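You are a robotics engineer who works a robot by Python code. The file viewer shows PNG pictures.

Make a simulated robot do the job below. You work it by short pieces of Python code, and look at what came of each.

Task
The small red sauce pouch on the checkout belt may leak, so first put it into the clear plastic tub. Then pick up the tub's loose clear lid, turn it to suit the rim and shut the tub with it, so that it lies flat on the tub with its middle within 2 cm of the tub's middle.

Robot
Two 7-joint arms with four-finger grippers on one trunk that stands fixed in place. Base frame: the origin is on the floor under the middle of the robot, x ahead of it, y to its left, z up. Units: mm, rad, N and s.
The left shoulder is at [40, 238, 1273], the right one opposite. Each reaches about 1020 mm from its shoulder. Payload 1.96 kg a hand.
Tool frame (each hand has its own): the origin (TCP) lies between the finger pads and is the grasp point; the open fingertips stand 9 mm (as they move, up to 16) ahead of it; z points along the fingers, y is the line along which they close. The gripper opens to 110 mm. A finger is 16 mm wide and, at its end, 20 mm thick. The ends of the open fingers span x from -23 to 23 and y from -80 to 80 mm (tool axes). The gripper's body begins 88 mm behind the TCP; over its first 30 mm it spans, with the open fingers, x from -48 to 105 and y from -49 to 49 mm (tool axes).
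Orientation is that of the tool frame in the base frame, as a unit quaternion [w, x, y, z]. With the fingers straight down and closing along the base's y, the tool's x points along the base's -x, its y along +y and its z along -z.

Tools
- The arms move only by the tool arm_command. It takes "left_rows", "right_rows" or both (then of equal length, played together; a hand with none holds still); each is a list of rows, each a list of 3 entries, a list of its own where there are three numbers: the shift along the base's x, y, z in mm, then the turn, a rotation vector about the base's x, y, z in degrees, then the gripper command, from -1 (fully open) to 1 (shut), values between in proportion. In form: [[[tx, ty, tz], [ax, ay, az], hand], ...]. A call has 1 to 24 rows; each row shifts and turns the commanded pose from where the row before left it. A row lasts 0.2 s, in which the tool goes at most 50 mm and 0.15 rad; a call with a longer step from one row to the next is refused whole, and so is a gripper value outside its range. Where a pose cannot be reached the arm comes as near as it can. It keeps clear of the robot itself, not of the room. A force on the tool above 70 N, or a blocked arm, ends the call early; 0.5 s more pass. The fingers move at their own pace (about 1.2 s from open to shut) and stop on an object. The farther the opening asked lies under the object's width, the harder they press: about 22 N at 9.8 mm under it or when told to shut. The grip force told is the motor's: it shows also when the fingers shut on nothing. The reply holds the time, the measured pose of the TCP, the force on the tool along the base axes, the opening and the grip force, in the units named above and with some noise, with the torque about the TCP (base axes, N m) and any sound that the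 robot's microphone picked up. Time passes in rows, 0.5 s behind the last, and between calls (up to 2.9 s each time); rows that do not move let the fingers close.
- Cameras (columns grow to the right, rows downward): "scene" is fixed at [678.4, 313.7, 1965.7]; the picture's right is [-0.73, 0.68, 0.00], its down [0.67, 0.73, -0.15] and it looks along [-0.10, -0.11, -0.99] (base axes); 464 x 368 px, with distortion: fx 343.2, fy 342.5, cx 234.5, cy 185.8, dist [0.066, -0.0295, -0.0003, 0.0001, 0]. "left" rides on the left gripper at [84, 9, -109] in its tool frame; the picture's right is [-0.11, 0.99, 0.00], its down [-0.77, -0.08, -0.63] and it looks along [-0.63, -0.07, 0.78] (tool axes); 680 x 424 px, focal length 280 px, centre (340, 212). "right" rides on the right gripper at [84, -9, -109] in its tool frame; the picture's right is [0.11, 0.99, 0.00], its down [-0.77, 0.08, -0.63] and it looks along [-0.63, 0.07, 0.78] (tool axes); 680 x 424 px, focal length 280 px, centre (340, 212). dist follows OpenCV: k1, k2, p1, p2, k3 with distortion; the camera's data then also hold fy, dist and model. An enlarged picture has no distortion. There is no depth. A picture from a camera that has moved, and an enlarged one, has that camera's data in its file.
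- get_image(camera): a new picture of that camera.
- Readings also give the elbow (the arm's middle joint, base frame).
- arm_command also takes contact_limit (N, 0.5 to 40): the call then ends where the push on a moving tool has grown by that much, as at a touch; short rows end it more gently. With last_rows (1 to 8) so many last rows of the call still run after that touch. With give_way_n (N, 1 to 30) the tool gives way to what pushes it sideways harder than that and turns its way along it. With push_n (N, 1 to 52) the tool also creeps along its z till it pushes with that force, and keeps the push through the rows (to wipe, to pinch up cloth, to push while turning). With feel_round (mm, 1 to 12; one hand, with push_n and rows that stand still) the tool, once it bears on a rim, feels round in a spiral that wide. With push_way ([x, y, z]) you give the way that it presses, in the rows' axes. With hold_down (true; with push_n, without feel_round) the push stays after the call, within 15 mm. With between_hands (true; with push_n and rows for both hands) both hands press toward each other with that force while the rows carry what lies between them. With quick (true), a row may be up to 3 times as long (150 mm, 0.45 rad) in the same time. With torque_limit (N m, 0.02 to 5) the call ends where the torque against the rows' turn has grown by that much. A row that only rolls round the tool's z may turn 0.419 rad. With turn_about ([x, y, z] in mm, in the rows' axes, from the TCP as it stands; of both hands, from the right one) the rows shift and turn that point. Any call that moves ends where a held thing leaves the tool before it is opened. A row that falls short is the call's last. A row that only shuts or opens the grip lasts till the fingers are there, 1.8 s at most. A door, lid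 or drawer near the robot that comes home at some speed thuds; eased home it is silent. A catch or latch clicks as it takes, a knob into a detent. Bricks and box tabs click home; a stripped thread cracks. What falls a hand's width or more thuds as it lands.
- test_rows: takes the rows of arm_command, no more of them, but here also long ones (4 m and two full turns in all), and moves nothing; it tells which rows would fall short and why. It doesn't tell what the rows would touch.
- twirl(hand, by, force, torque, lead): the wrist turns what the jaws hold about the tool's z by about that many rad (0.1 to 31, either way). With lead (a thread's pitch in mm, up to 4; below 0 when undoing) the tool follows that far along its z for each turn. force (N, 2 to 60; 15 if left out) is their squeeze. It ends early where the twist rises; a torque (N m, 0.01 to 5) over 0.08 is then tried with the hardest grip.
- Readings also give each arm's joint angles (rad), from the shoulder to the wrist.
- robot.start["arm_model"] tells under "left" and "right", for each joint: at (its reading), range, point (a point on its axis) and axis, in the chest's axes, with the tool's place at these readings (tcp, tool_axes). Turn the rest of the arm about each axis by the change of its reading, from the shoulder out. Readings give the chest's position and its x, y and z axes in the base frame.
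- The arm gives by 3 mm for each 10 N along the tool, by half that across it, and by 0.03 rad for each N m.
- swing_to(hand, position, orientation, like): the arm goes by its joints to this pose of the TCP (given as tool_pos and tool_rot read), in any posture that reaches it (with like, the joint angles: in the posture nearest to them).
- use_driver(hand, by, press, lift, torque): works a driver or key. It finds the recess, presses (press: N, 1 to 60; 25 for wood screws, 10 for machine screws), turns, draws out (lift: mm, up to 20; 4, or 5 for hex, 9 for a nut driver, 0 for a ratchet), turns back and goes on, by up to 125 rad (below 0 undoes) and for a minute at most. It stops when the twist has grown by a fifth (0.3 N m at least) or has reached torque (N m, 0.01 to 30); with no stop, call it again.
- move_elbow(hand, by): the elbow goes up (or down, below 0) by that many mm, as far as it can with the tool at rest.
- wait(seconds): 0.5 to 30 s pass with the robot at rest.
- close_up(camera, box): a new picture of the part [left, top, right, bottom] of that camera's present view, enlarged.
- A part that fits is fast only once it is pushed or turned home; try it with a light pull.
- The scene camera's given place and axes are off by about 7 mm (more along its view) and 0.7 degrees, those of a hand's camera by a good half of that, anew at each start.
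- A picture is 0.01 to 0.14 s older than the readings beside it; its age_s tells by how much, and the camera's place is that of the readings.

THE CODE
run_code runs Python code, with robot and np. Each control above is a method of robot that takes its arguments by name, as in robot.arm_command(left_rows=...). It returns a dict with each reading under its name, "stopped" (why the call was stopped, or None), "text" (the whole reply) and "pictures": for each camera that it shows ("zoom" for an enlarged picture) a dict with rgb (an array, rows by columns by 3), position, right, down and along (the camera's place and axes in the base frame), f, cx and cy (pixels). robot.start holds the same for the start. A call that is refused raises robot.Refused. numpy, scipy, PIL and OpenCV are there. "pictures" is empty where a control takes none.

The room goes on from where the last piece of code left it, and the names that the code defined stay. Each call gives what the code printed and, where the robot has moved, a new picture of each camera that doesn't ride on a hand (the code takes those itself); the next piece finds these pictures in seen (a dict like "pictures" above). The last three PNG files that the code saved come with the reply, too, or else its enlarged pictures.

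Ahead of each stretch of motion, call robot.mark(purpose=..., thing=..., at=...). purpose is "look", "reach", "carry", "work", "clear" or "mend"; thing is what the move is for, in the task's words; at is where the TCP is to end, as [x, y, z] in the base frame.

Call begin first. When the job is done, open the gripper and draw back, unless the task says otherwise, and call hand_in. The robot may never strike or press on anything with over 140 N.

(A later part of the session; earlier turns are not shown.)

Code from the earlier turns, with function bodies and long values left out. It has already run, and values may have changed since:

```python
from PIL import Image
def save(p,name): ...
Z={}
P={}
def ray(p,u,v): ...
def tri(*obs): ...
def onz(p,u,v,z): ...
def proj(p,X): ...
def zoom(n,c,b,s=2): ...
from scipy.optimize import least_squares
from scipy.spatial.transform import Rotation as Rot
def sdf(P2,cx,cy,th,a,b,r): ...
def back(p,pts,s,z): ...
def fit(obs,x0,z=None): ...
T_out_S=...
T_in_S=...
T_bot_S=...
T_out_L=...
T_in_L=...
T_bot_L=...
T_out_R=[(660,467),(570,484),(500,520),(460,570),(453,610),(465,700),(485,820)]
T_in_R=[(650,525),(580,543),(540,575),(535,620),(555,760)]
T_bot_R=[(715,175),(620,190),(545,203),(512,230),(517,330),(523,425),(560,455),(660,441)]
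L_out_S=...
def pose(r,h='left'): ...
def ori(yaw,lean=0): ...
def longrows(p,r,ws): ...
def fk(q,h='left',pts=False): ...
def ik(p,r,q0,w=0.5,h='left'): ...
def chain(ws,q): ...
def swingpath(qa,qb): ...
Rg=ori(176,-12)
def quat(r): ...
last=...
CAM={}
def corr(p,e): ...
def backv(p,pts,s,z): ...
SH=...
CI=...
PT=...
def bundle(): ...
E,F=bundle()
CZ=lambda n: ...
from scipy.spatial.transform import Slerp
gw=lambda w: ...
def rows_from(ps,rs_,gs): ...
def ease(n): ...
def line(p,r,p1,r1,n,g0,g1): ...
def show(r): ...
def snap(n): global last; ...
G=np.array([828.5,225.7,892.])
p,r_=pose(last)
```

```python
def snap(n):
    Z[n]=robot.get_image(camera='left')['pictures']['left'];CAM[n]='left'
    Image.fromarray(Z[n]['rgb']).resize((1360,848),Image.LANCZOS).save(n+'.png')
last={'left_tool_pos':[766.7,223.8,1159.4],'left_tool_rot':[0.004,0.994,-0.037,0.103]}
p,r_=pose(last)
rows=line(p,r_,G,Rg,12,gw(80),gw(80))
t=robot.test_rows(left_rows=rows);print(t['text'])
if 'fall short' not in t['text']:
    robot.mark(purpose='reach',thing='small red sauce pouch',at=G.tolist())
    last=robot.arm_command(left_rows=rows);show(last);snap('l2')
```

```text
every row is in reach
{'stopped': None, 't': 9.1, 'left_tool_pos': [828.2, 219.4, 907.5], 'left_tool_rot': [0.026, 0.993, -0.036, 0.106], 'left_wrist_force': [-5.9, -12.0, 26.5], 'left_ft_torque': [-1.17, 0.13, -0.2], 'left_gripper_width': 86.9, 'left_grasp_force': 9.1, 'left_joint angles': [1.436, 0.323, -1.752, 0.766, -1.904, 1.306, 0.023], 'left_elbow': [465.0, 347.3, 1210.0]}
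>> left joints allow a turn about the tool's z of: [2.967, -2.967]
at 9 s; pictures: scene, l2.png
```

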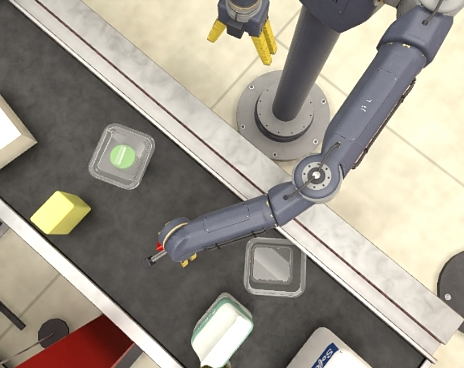

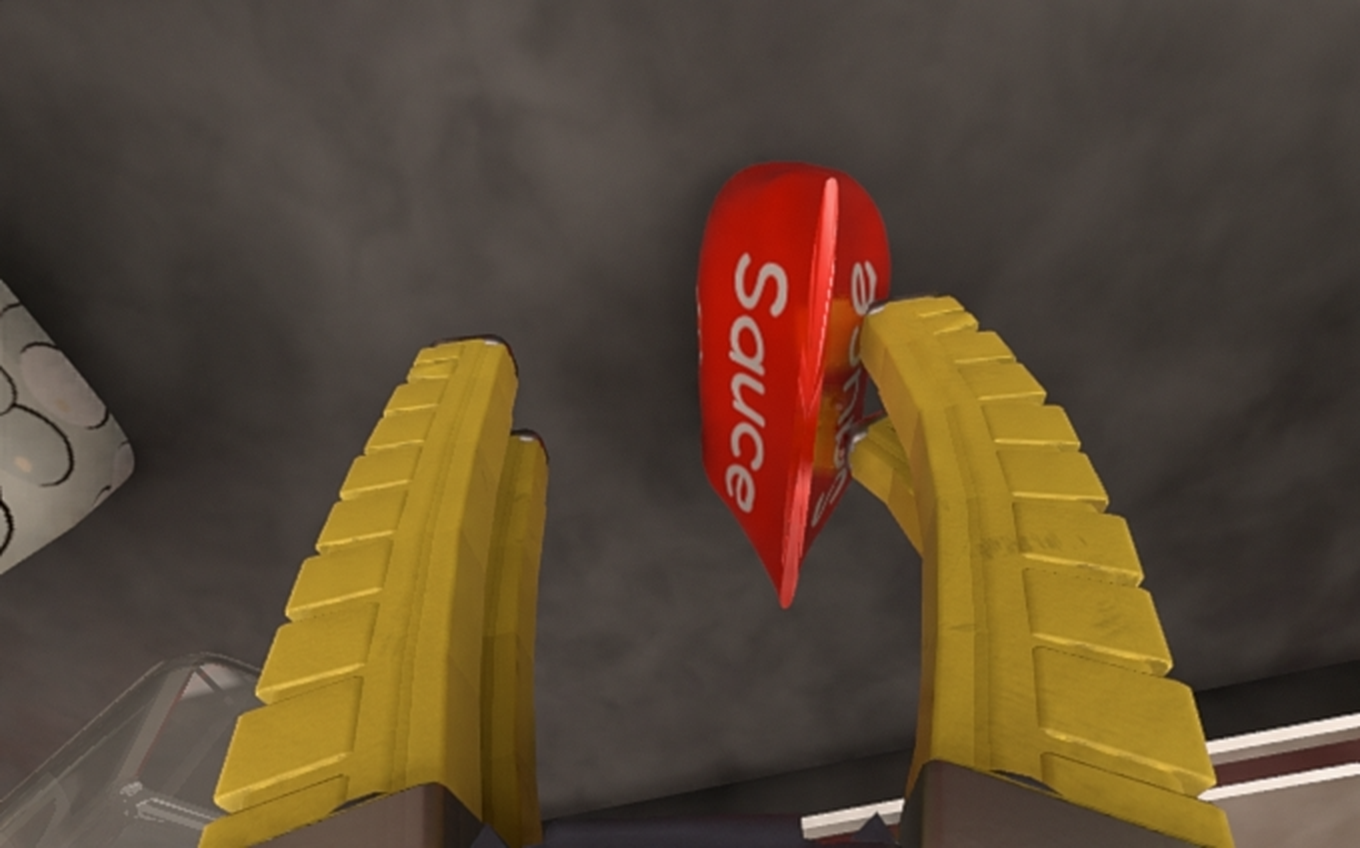

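```python
c=CZ('l2')
for z in (915,925,933,940):
    a=backv(c,[(832,178),(786,608)],2,z);print(z,a.round(1),np.linalg.norm(a[0]-a[1]))
p,r_=pose(last);print(p,r_.as_matrix().round(3),(r_*Rg.inv()).as_rotvec(degrees=True))
print('tcp px',proj(c,p)*2, [ (proj(c,p+r_.apply(v))*2).round() for v in ([23,43,9],[23,-43,9],[-7,43,9],[-7,-43,9])])
print(fk(np.array(last['left_joint angles']))[0])
print(rows)
zoom('s3','scene',[130,200,240,290],3);CAM['s3']='scene'
zoom('l2p','left',[300,60,520,320],2);CAM['l2p']='left'
zoom('r3','right',[240,220,420,400],2);CAM['r3']='right'
```

```text
915 [[875.6 183.3]
 [764.5 203.1]] 112.86521534225476
925 [[876.5 185.8]
 [774.6 204. ]] 103.47297588038926
933 [[877.2 187.8]
 [782.8 204.7]] 95.95918431089703
940 [[877.9 189.6]
 [789.9 205.3]] 89.38461668759125
[828.2 219.4 907.5] [[ 0.975 -0.077  0.209]
 [-0.066 -0.996 -0.059]
 [ 0.213  0.044 -0.976]] [-2.53795125 -0.09750225 -0.41787894]
tcp px [691.2478947  407.79000269] [array([866., 291.]), array([506., 325.]), array([855., 395.]), array([538., 421.])]
[828.07862312 221.29334432 905.01478201]
[[[1.216, 0.037, -5.261], [0.0001, -0.0033, 0.0052], -0.4545454545454546], [[3.362, 0.103, -14.546], [0.0004, -0.0092, 0.0144], -0.4545454545454546], [[5.078, 0.156, -21.974], [0.0006, -0.0138, 0.0218], -0.4545454545454546], [[6.366, 0.196, -27.545], [0.0007, -0.0173, 0.0273], -0.4545454545454546], [[7.224, 0.222, -31.259], [0.0008, -0.0197, 0.031], -0.4545454545454546], [[7.653, 0.235, -33.116], [0.0008, -0.0208, 0.0329], -0.4545454545454546], [[7.653, 0.235, -33.116], [0.0008, -0.0208, 0.0329], -0.4545454545454546], [[7.224, 0.222, -31.259], [0.0008, -0.0197, 0.031], -0.4545454545454546], [[6.366, 0.196, -27.545], [0.0007, -0.0173, 0.0273], -0.4545454545454546], [[5.078, 0.156, -21.974], [0.0006,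 -0.0138, 0.0218], -0.4545454545454546], [[3.362, 0.103, -14.546], [0.0004, -0.0092, 0.0144], -0.4545454545454546], [[1.216, 0.037, -5.261], [0.0001, -0.0033, 0.0052], -0.4545454545454546]]
at 12 s; pictures: s3.png, l2p.png, r3.png
```

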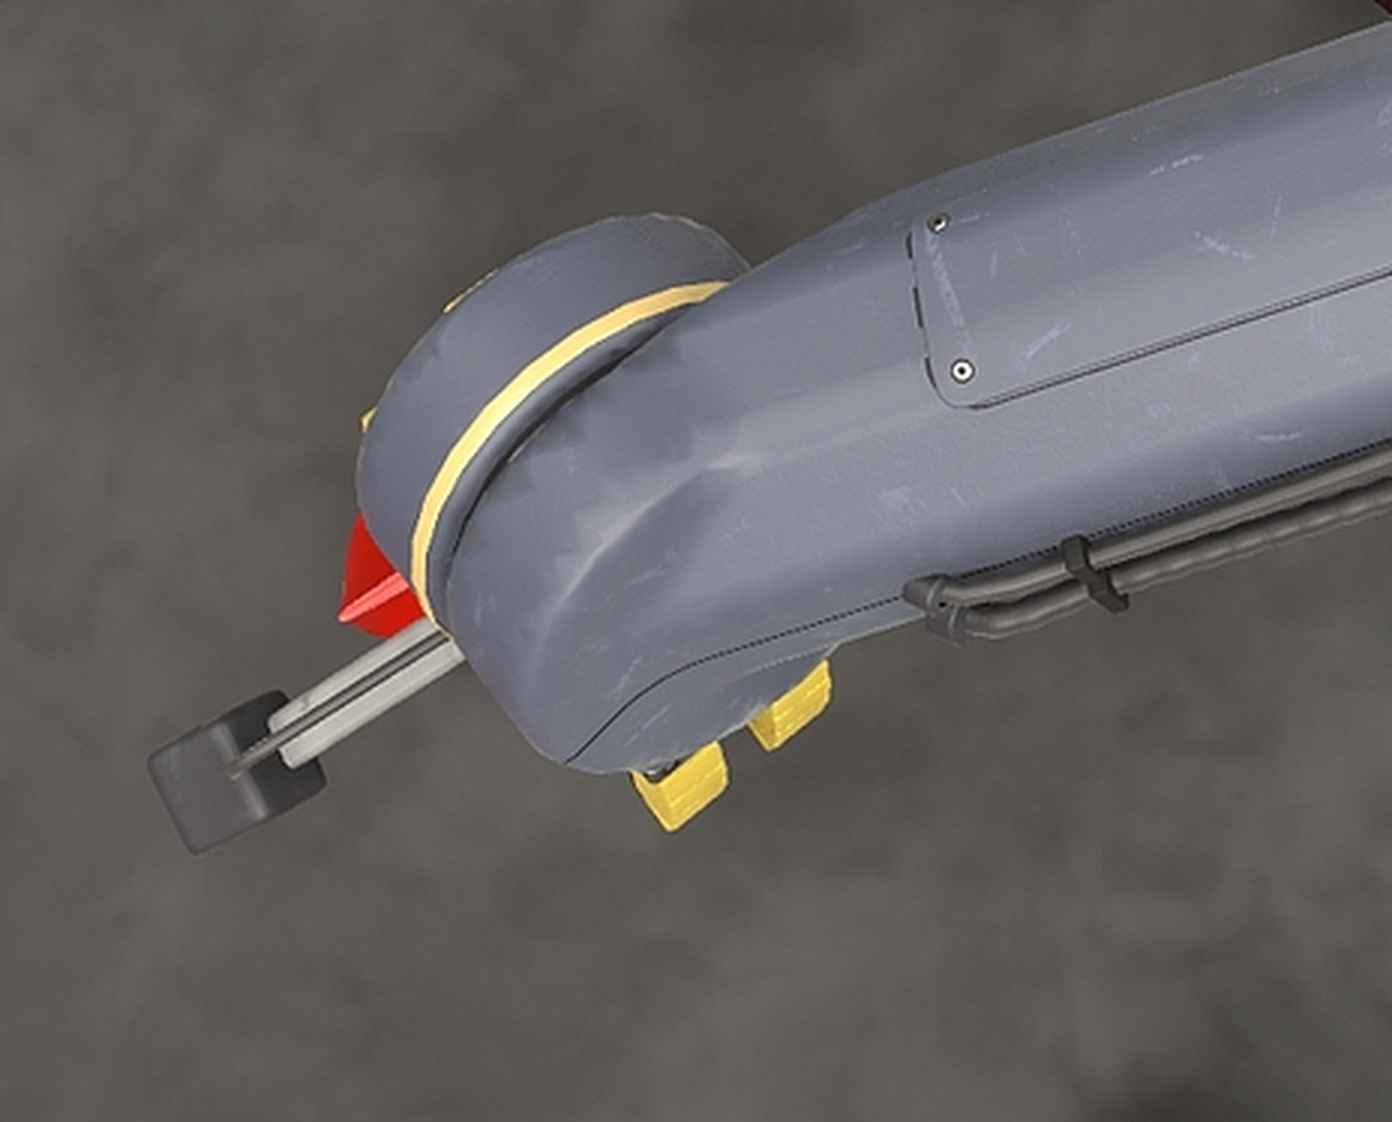

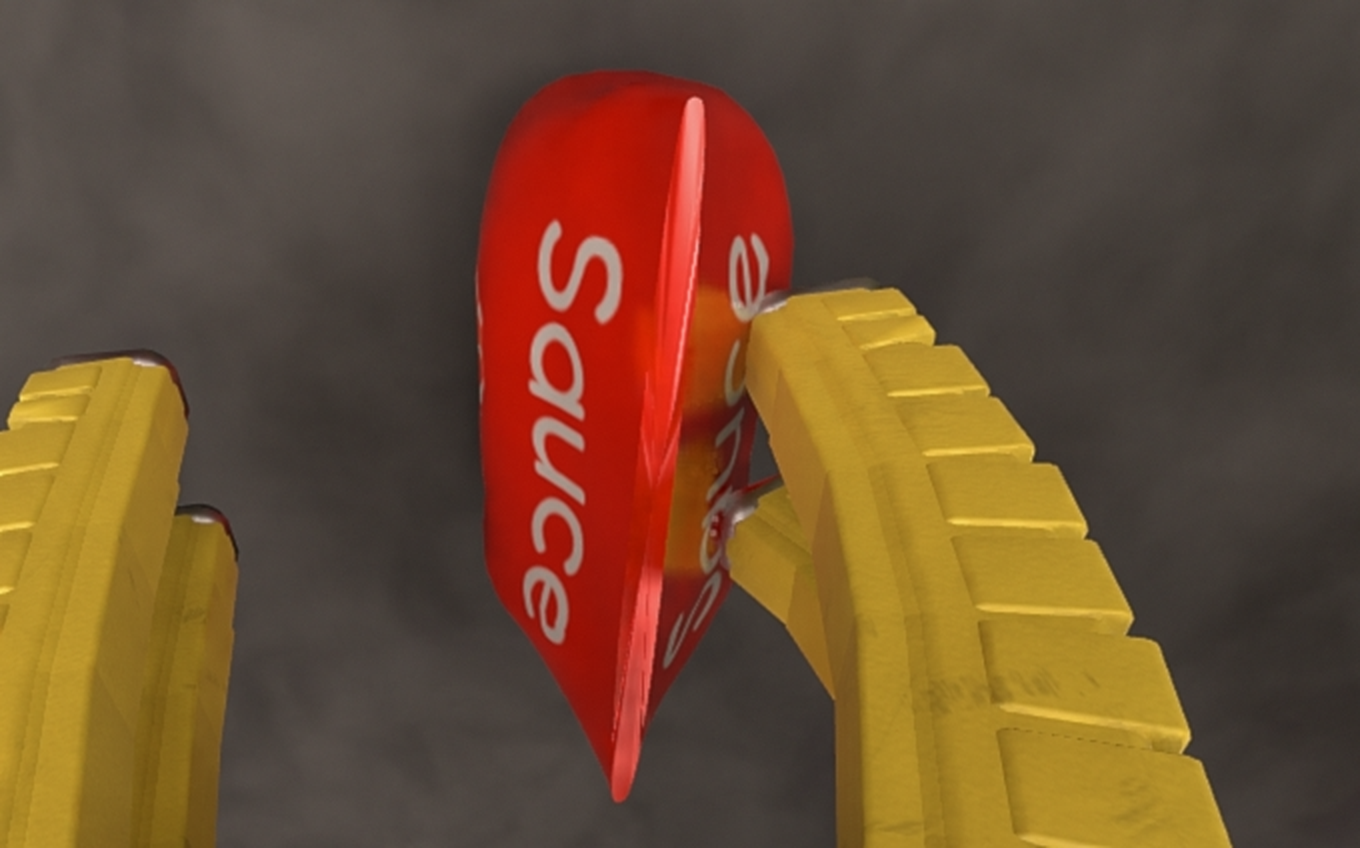

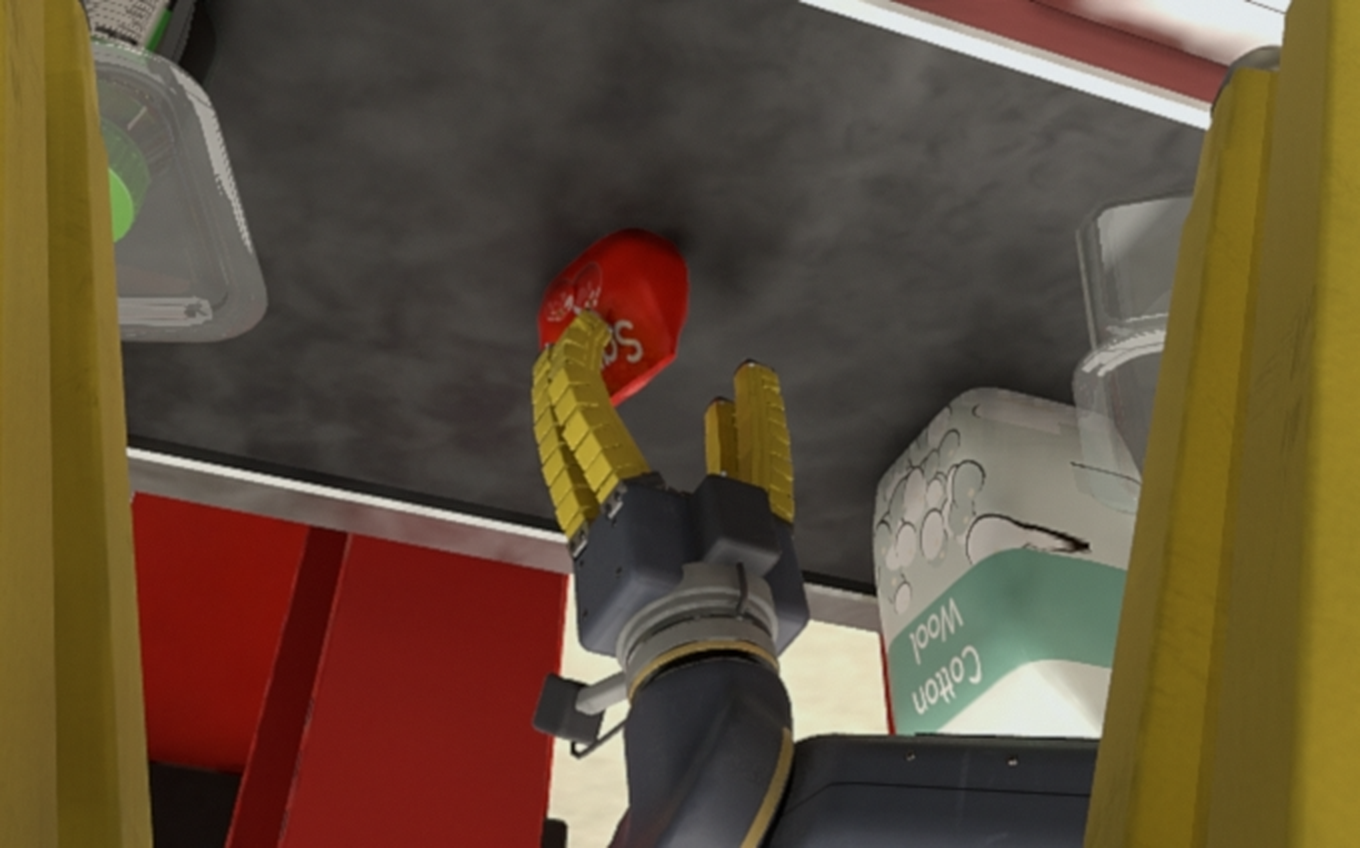

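```python
print(backv(CZ('s3'),[(338,620)],3,932))
p,r_=pose(last)
up=np.array([[-1,0,6],[-2,0,12],[-2.5,-4,13],[-2,-9,9],[-1,-10,4],[0,-5,1.]])
tw=[0,0,-1,-2,-2,-1]
rows=[[u.tolist(),[0,0,a],g] for u,a,g in zip(up,tw,[gw(80),gw(80),gw(100),gw(100),gw(100),gw(100)])]
robot.mark(purpose='mend',thing='small red sauce pouch',at=(G+up.sum(0)).tolist())
last=robot.arm_command(left_rows=rows);show(last);snap('l3')
```

```text
[[876.96876475 189.05192475]]
{'stopped': None, 't': 14.0, 'left_tool_pos': [820.4, 199.0, 936.4], 'left_tool_rot': [0.009, 0.991, -0.085, 0.106], 'left_wrist_force': [-0.5, 0.6, -0.3], 'left_ft_torque': [0.02, 0.02, -0.05], 'left_gripper_width': 100.3, 'left_grasp_force': 1.2, 'left_joint angles': [1.496, 0.328, -1.787, 0.867, -1.929, 1.349, 0.007], 'left_elbow': [468.0, 348.3, 1234.0]}
>> left joints allow a turn about the tool's z of: [2.967, -3.142]
at 14 s; pictures: scene, l3.png
```

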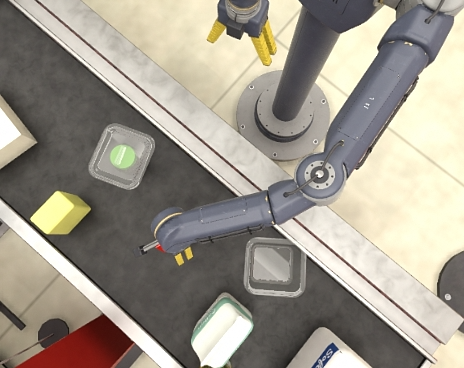

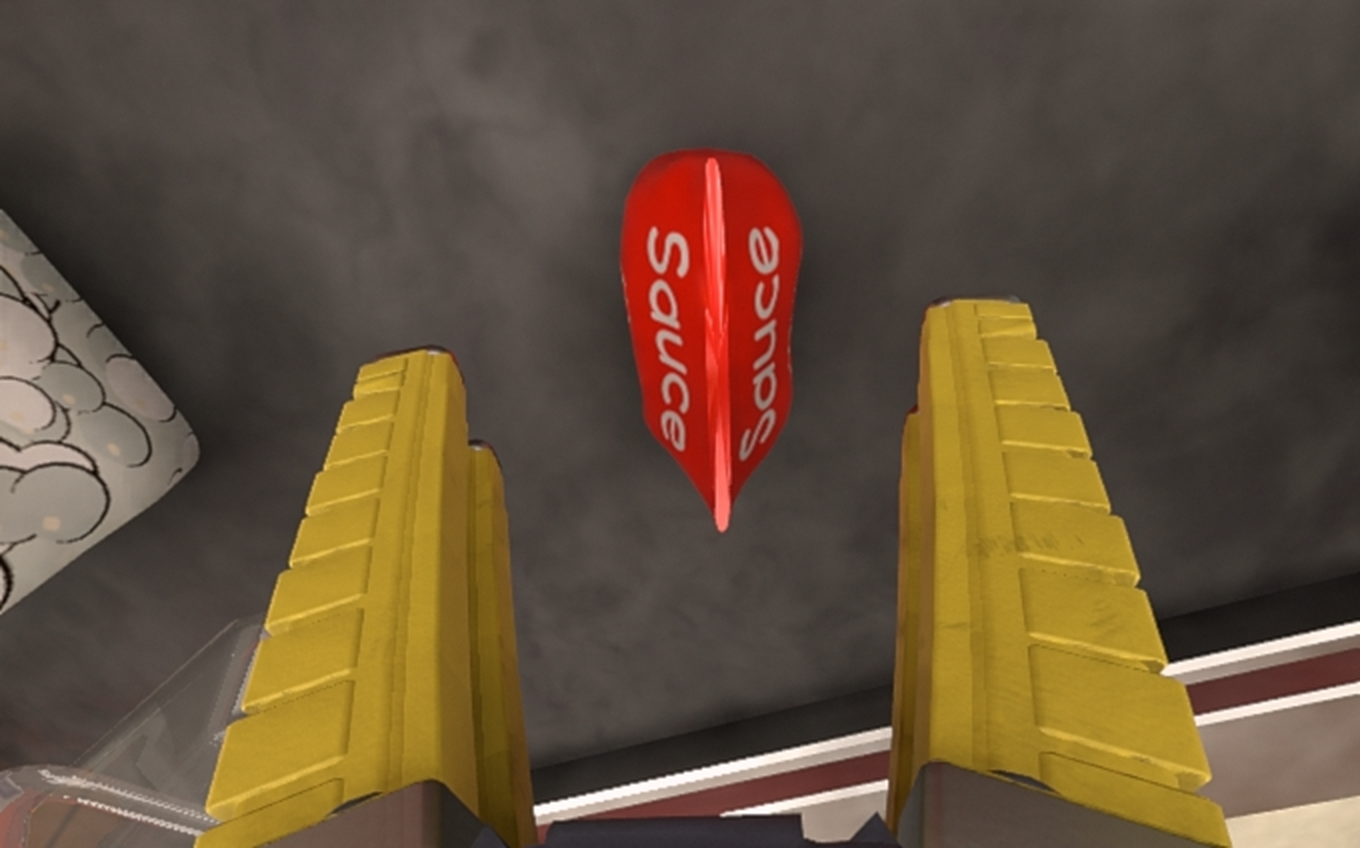

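```python
c=CZ('l3')
for z in (925,930,933,936):
    a=backv(c,[(711,158),(722,532)],2,z);d=a[0]-a[1];print(z,a.round(1).tolist(),a.mean(0).round(1),np.linalg.norm(d),np.degrees(np.arctan2(d[1],d[0])))
print(backv(c,[(621,260),(802,240),(634,350),(790,350)],2,895).round(1))
# heights of text and tomato picture on the pouch
print(tri((CZ('Rpouch'),331,235),(CZ('l1pouch'),765/2,617/2)),tri((CZ('Rpouch'),285,192),(CZ('l1pouch'),828/2,500/2)))
zoom('r4','right',[240,220,420,400],2);CAM['r4']='right'
zoom('lid3','scene',[88,122,158,192],1);CAM['lid3']='scene'
print(np.abs(Z['lid3']['rgb'].astype(float)-Z['lid2']['rgb']).mean())
zoom('tub3','scene',[238,230,312,304],1);CAM['tub3']='scene'
print(np.abs(Z['tub3']['rgb'].astype(float)-Z['tub2']['rgb']).mean())
```

```text
925 [[872.9, 180.8], [770.6, 203.4]] [821.8 192.1] 104.79665945830193 -12.447422784108682
930 [[873.1, 180.9], [774.4, 202.7]] [823.7 191.8] 101.0613680968162 -12.447422784108692
933 [[873.2, 180.9], [776.7, 202.2]] [824.9 191.6] 98.82019327992457 -12.447422784108694
936 [[873.3, 181.0], [779.0, 201.8]] [826.1 191.4] 96.57901846303315 -12.447422784108667
[[852.7 212.8]
 [844.1 160.2]
 [825.  217.6]
 [811.9 169.8]]
(array([802. , 216. , 917.6]), [0.2, 0.2]) (array([817. , 201.8, 891.6]), [0.8, 0.8])
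1.3829483987952549
2.4730161657139345
at 14 s; pictures: r4.png, lid3.png, tub3.png
```

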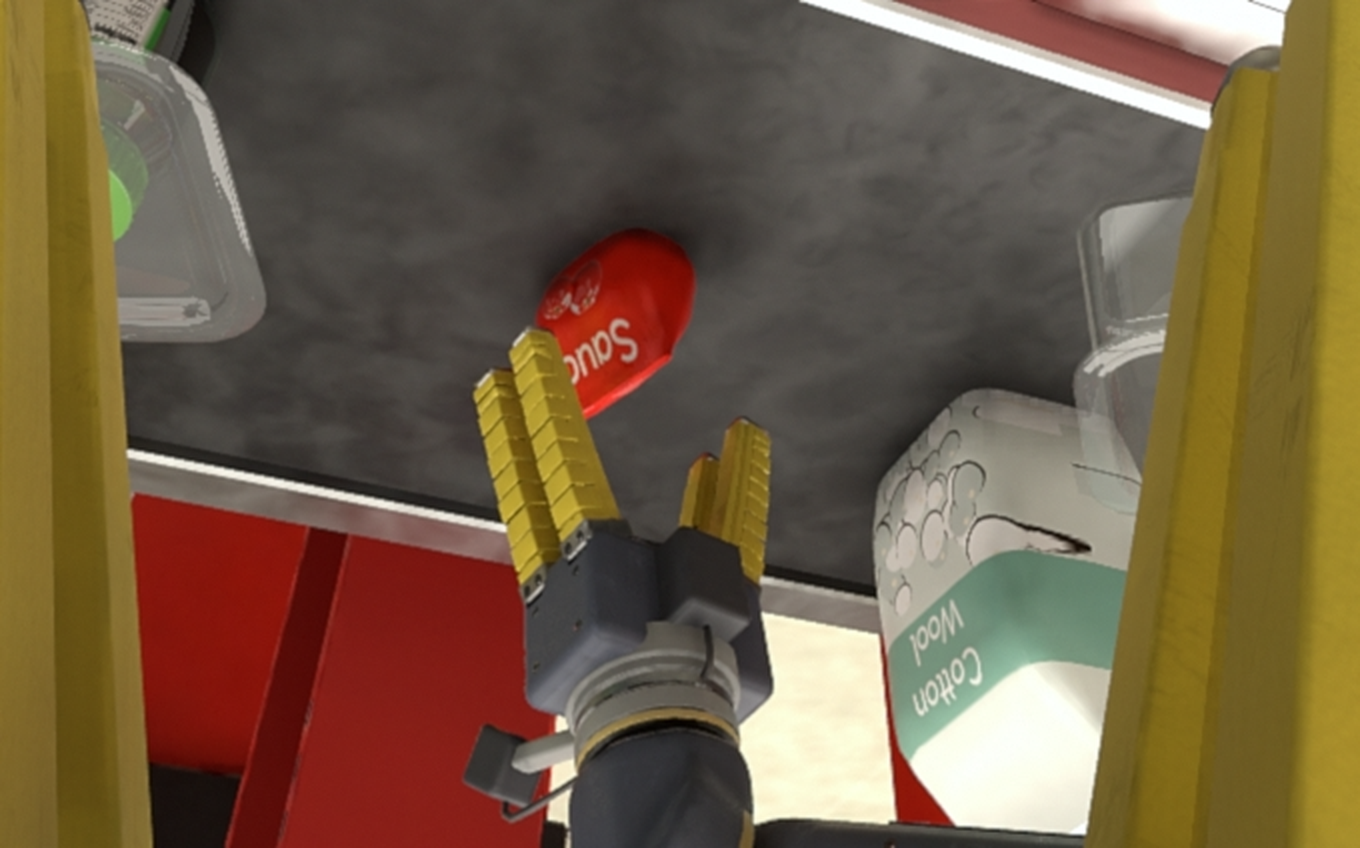

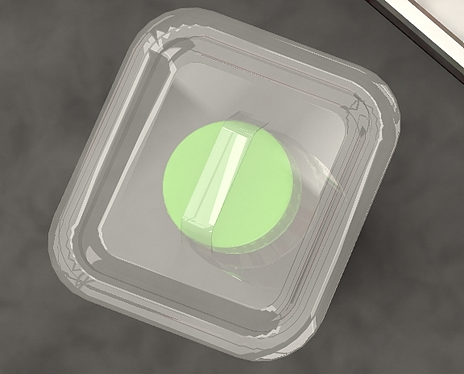

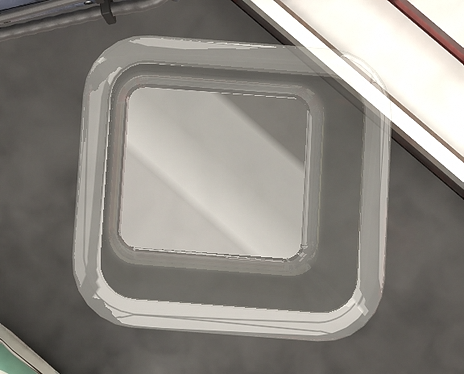

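```python
G=np.array([825,191.5,891.]);Rg=ori(167.6,-12)
p,r_=pose(last)
rows=line(p,r_,G,Rg,6,gw(100),gw(100))
rows[-1][2]=gw(80);rows[-2][2]=gw(80)
rows.append([[0,0,0],[0,0,0],gw(42)])
robot.mark(purpose='reach',thing='small red sauce pouch',at=G.tolist())
last=robot.arm_command(left_rows=rows);show(last);snap('l4')
zoom('r5','right',[240,220,420,400],2);CAM['r5']='right'
```

```text
{'stopped': None, 't': 16.5, 'left_tool_pos': [825.0, 190.7, 892.4], 'left_tool_rot': [0.013, 0.989, -0.105, 0.103], 'left_wrist_force': [0.4, 0.0, 1.0], 'left_ft_torque': [-0.01, 0.04, 0.02], 'left_gripper_width': 46.9, 'left_grasp_force': 10.7, 'left_joint angles': [1.426, 0.272, -1.775, 0.752, -1.909, 1.297, -0.07], 'left_elbow': [472.0, 325.8, 1201.2]}
>> left joints allow a turn about the tool's z of: [2.967, -3.142]
at 17 s; pictures: scene, l4.png, r5.png
```

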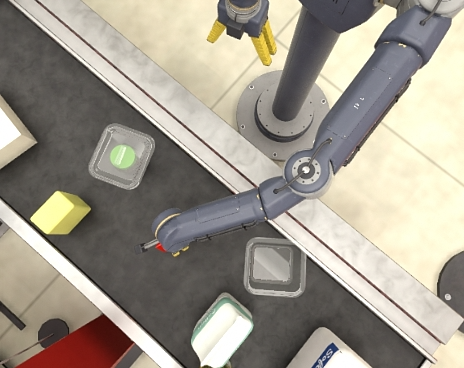

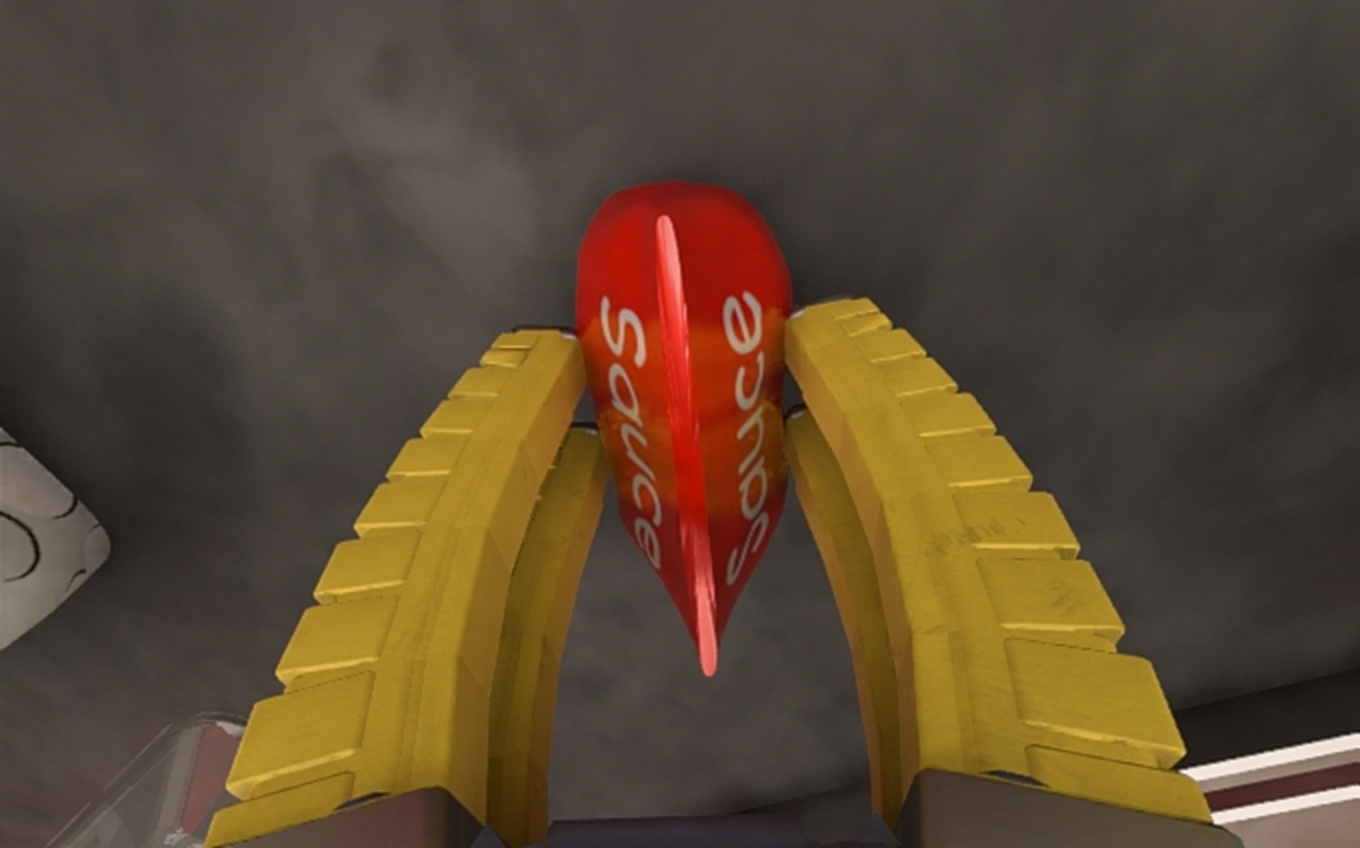

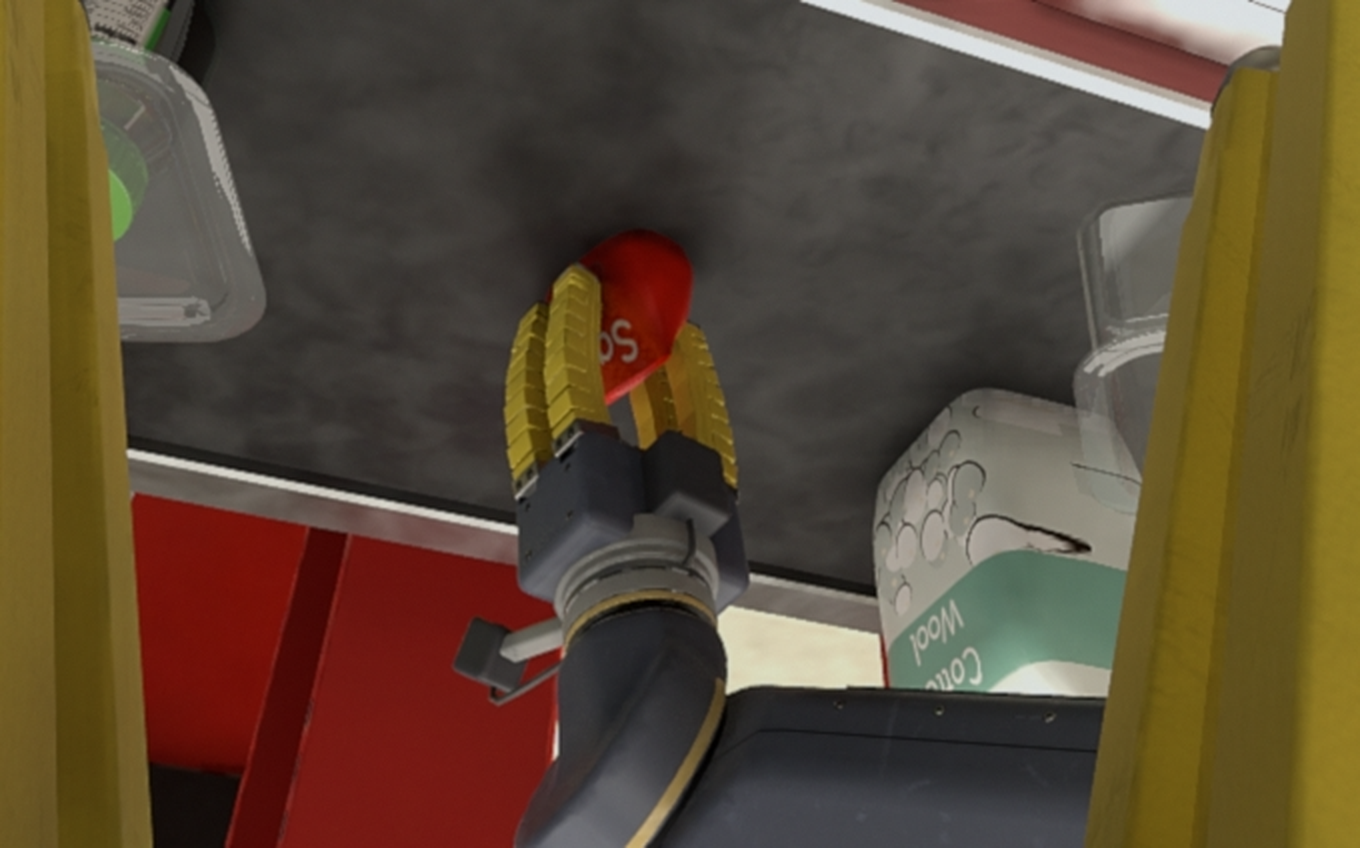

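```python
from math import comb
def bez(ctrl,r,r1,n,g,t0=0.15,t1=0.95):
    ctrl=np.array(ctrl,float);k=len(ctrl)-1;u=np.linspace(0,1,400)
    B=sum(comb(k,i)*np.outer(u**i*(1-u)**(k-i),ctrl[i]) for i in range(k+1))
    L=np.r_[0,np.cumsum(np.linalg.norm(np.diff(B,axis=0),axis=1))];L/=L[-1]
    s=ease(n);ps=np.stack([np.interp(s,L,B[:,j]) for j in range(3)],1)
    t=np.clip((np.linspace(0,1,n+1)-t0)/(t1-t0),0,1);t=t*t*(3-2*t)
    gs=[g]*(n+1) if np.isscalar(g) else g
    return rows_from(ps,Slerp([0,1],Rot.concatenate([r,r1]))(t),gs),ps
p,r_=pose(last)
a=backv(CZ('l4'),[(665,215),(709,676)],2,933);print(a,a.mean(0))
T=np.array([654.6,459.1,1022]);Rt=ori(223,-12)
rows,ps=bez([p,p+[-10,0,170],T+[50,-90,25],T],r_,Rt,16,gw(42));print(ps.round())
t=robot.test_rows(left_rows=rows);print(t['text'])
if 'fall short' not in t['text']:
    robot.mark(purpose='carry',thing='small red sauce pouch',at=[654.6,459.1,894])
    last=robot.arm_command(left_rows=rows);show(last);snap('l5')
    zoom('r6','right',[330,230,510,410],2);CAM['r6']='right'
```

```text
[[875.19780271 180.01829529]
 [778.755766   202.1266432 ]] [826.97678436 191.07246925]
[[ 825.  191.  892.]
 [ 825.  191.  897.]
 [ 824.  191.  909.]
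 [ 821.  194.  929.]
 [ 815.  200.  953.]
 [ 806.  213.  978.]
 [ 792.  233. 1001.]
 [ 775.  259. 1019.]
 [ 756.  289. 1030.]
 [ 736.  321. 1036.]
 [ 718.  351. 1037.]
 [ 700.  380. 1036.]
 [ 685.  406. 1033.]
 [ 672.  428. 1029.]
 [ 663.  445. 1026.]
 [ 657.  455. 1023.]
 [ 655.  459. 1022.]]
every row is in reach
{'stopped': None, 't': 20.2, 'left_tool_pos': [653.0, 459.5, 1019.9], 'left_tool_rot': [-0.043, 0.926, 0.361, 0.097], 'left_wrist_force': [0.6, -0.4, -1.9], 'left_ft_torque': [0.04, -0.02, 0.0], 'left_gripper_width': 46.0, 'left_grasp_force': 8.6, 'left_joint angles': [1.726, 0.956, -1.894, 1.56, -2.166, 1.595, 0.895], 'left_elbow': [319.4, 581.8, 1306.5]}
>> left joints allow a turn about the tool's z of: [4.014, -2.443]
at 20 s; pictures: scene, l5.png, r6.png
```

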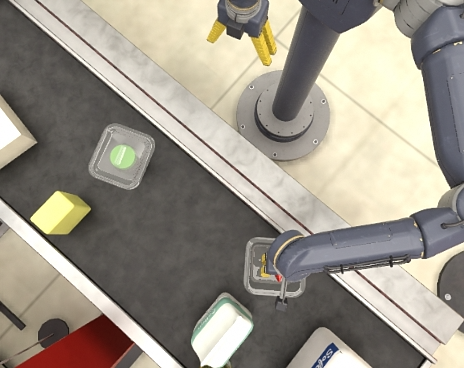

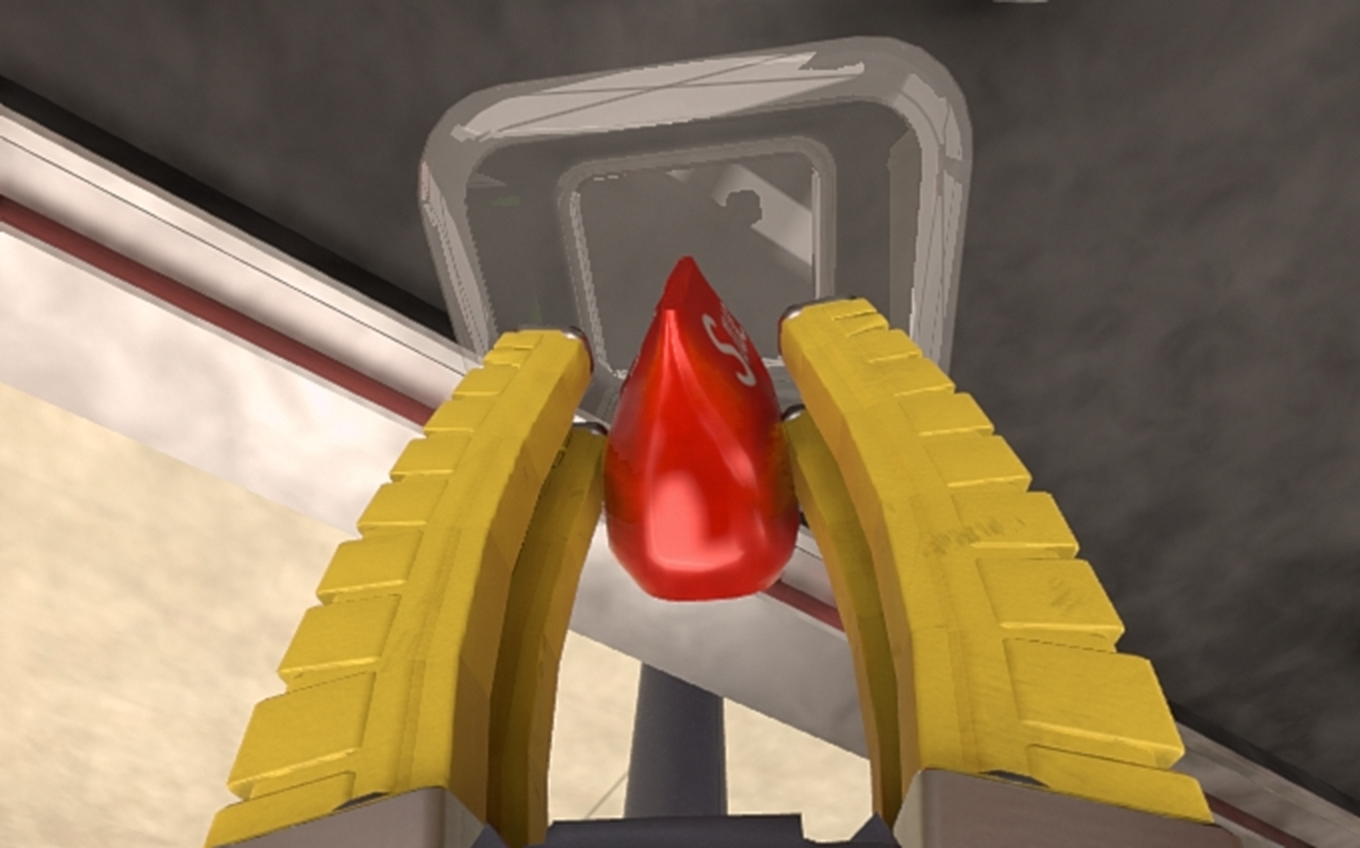

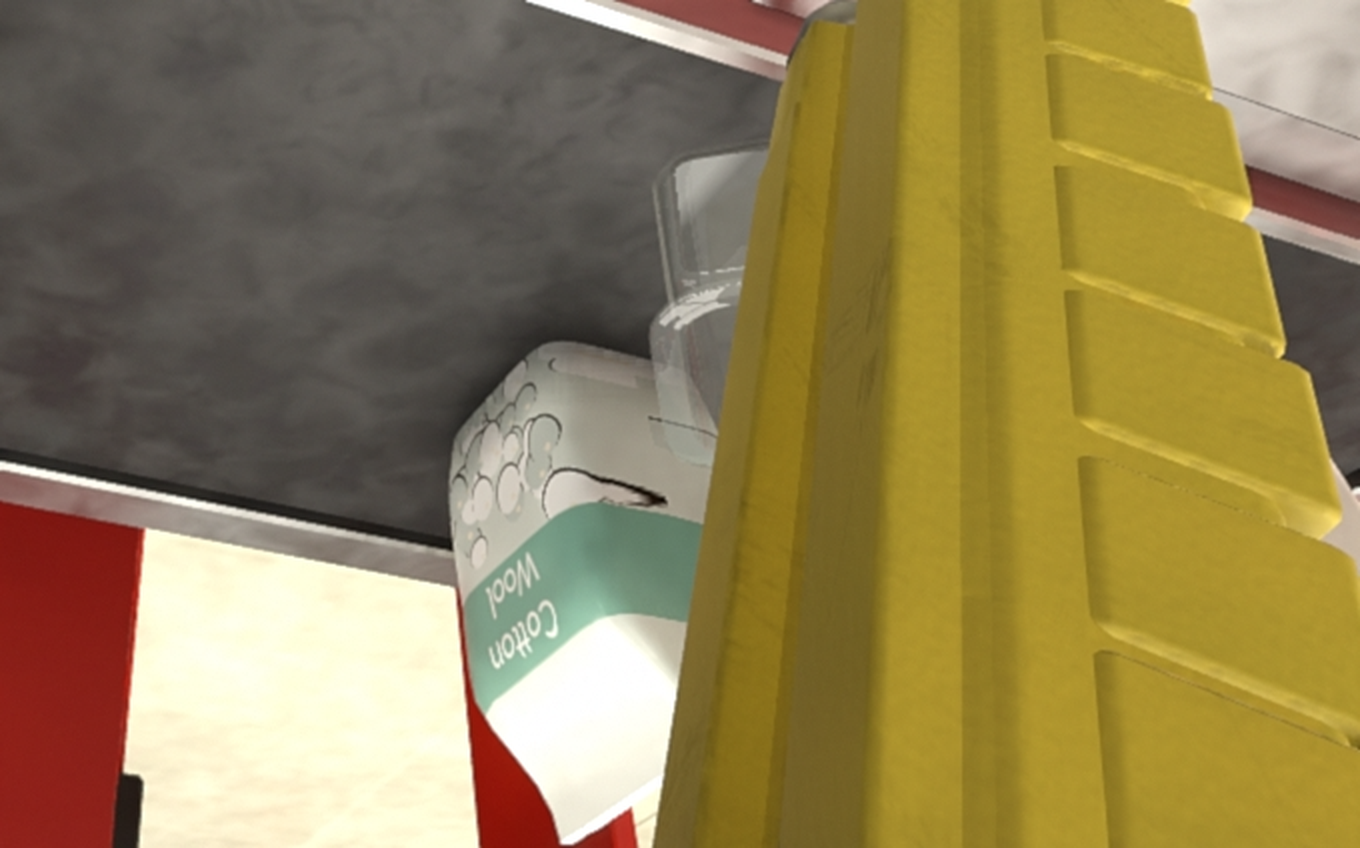

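```python
zoom('l5p','left',[230,115,470,315],2);CAM['l5p']='left'
zoom('s5','scene',[238,230,312,304],3);CAM['s5']='scene'
Z['r7']=robot.get_image(camera='right')['pictures']['right'];CAM['r7']='right';Image.fromarray(Z['r7']['rgb']).resize((1360,848),Image.LANCZOS).save('r7.png')
```

```text
at 20 s; pictures: l5p.png, s5.png, r7.png
```

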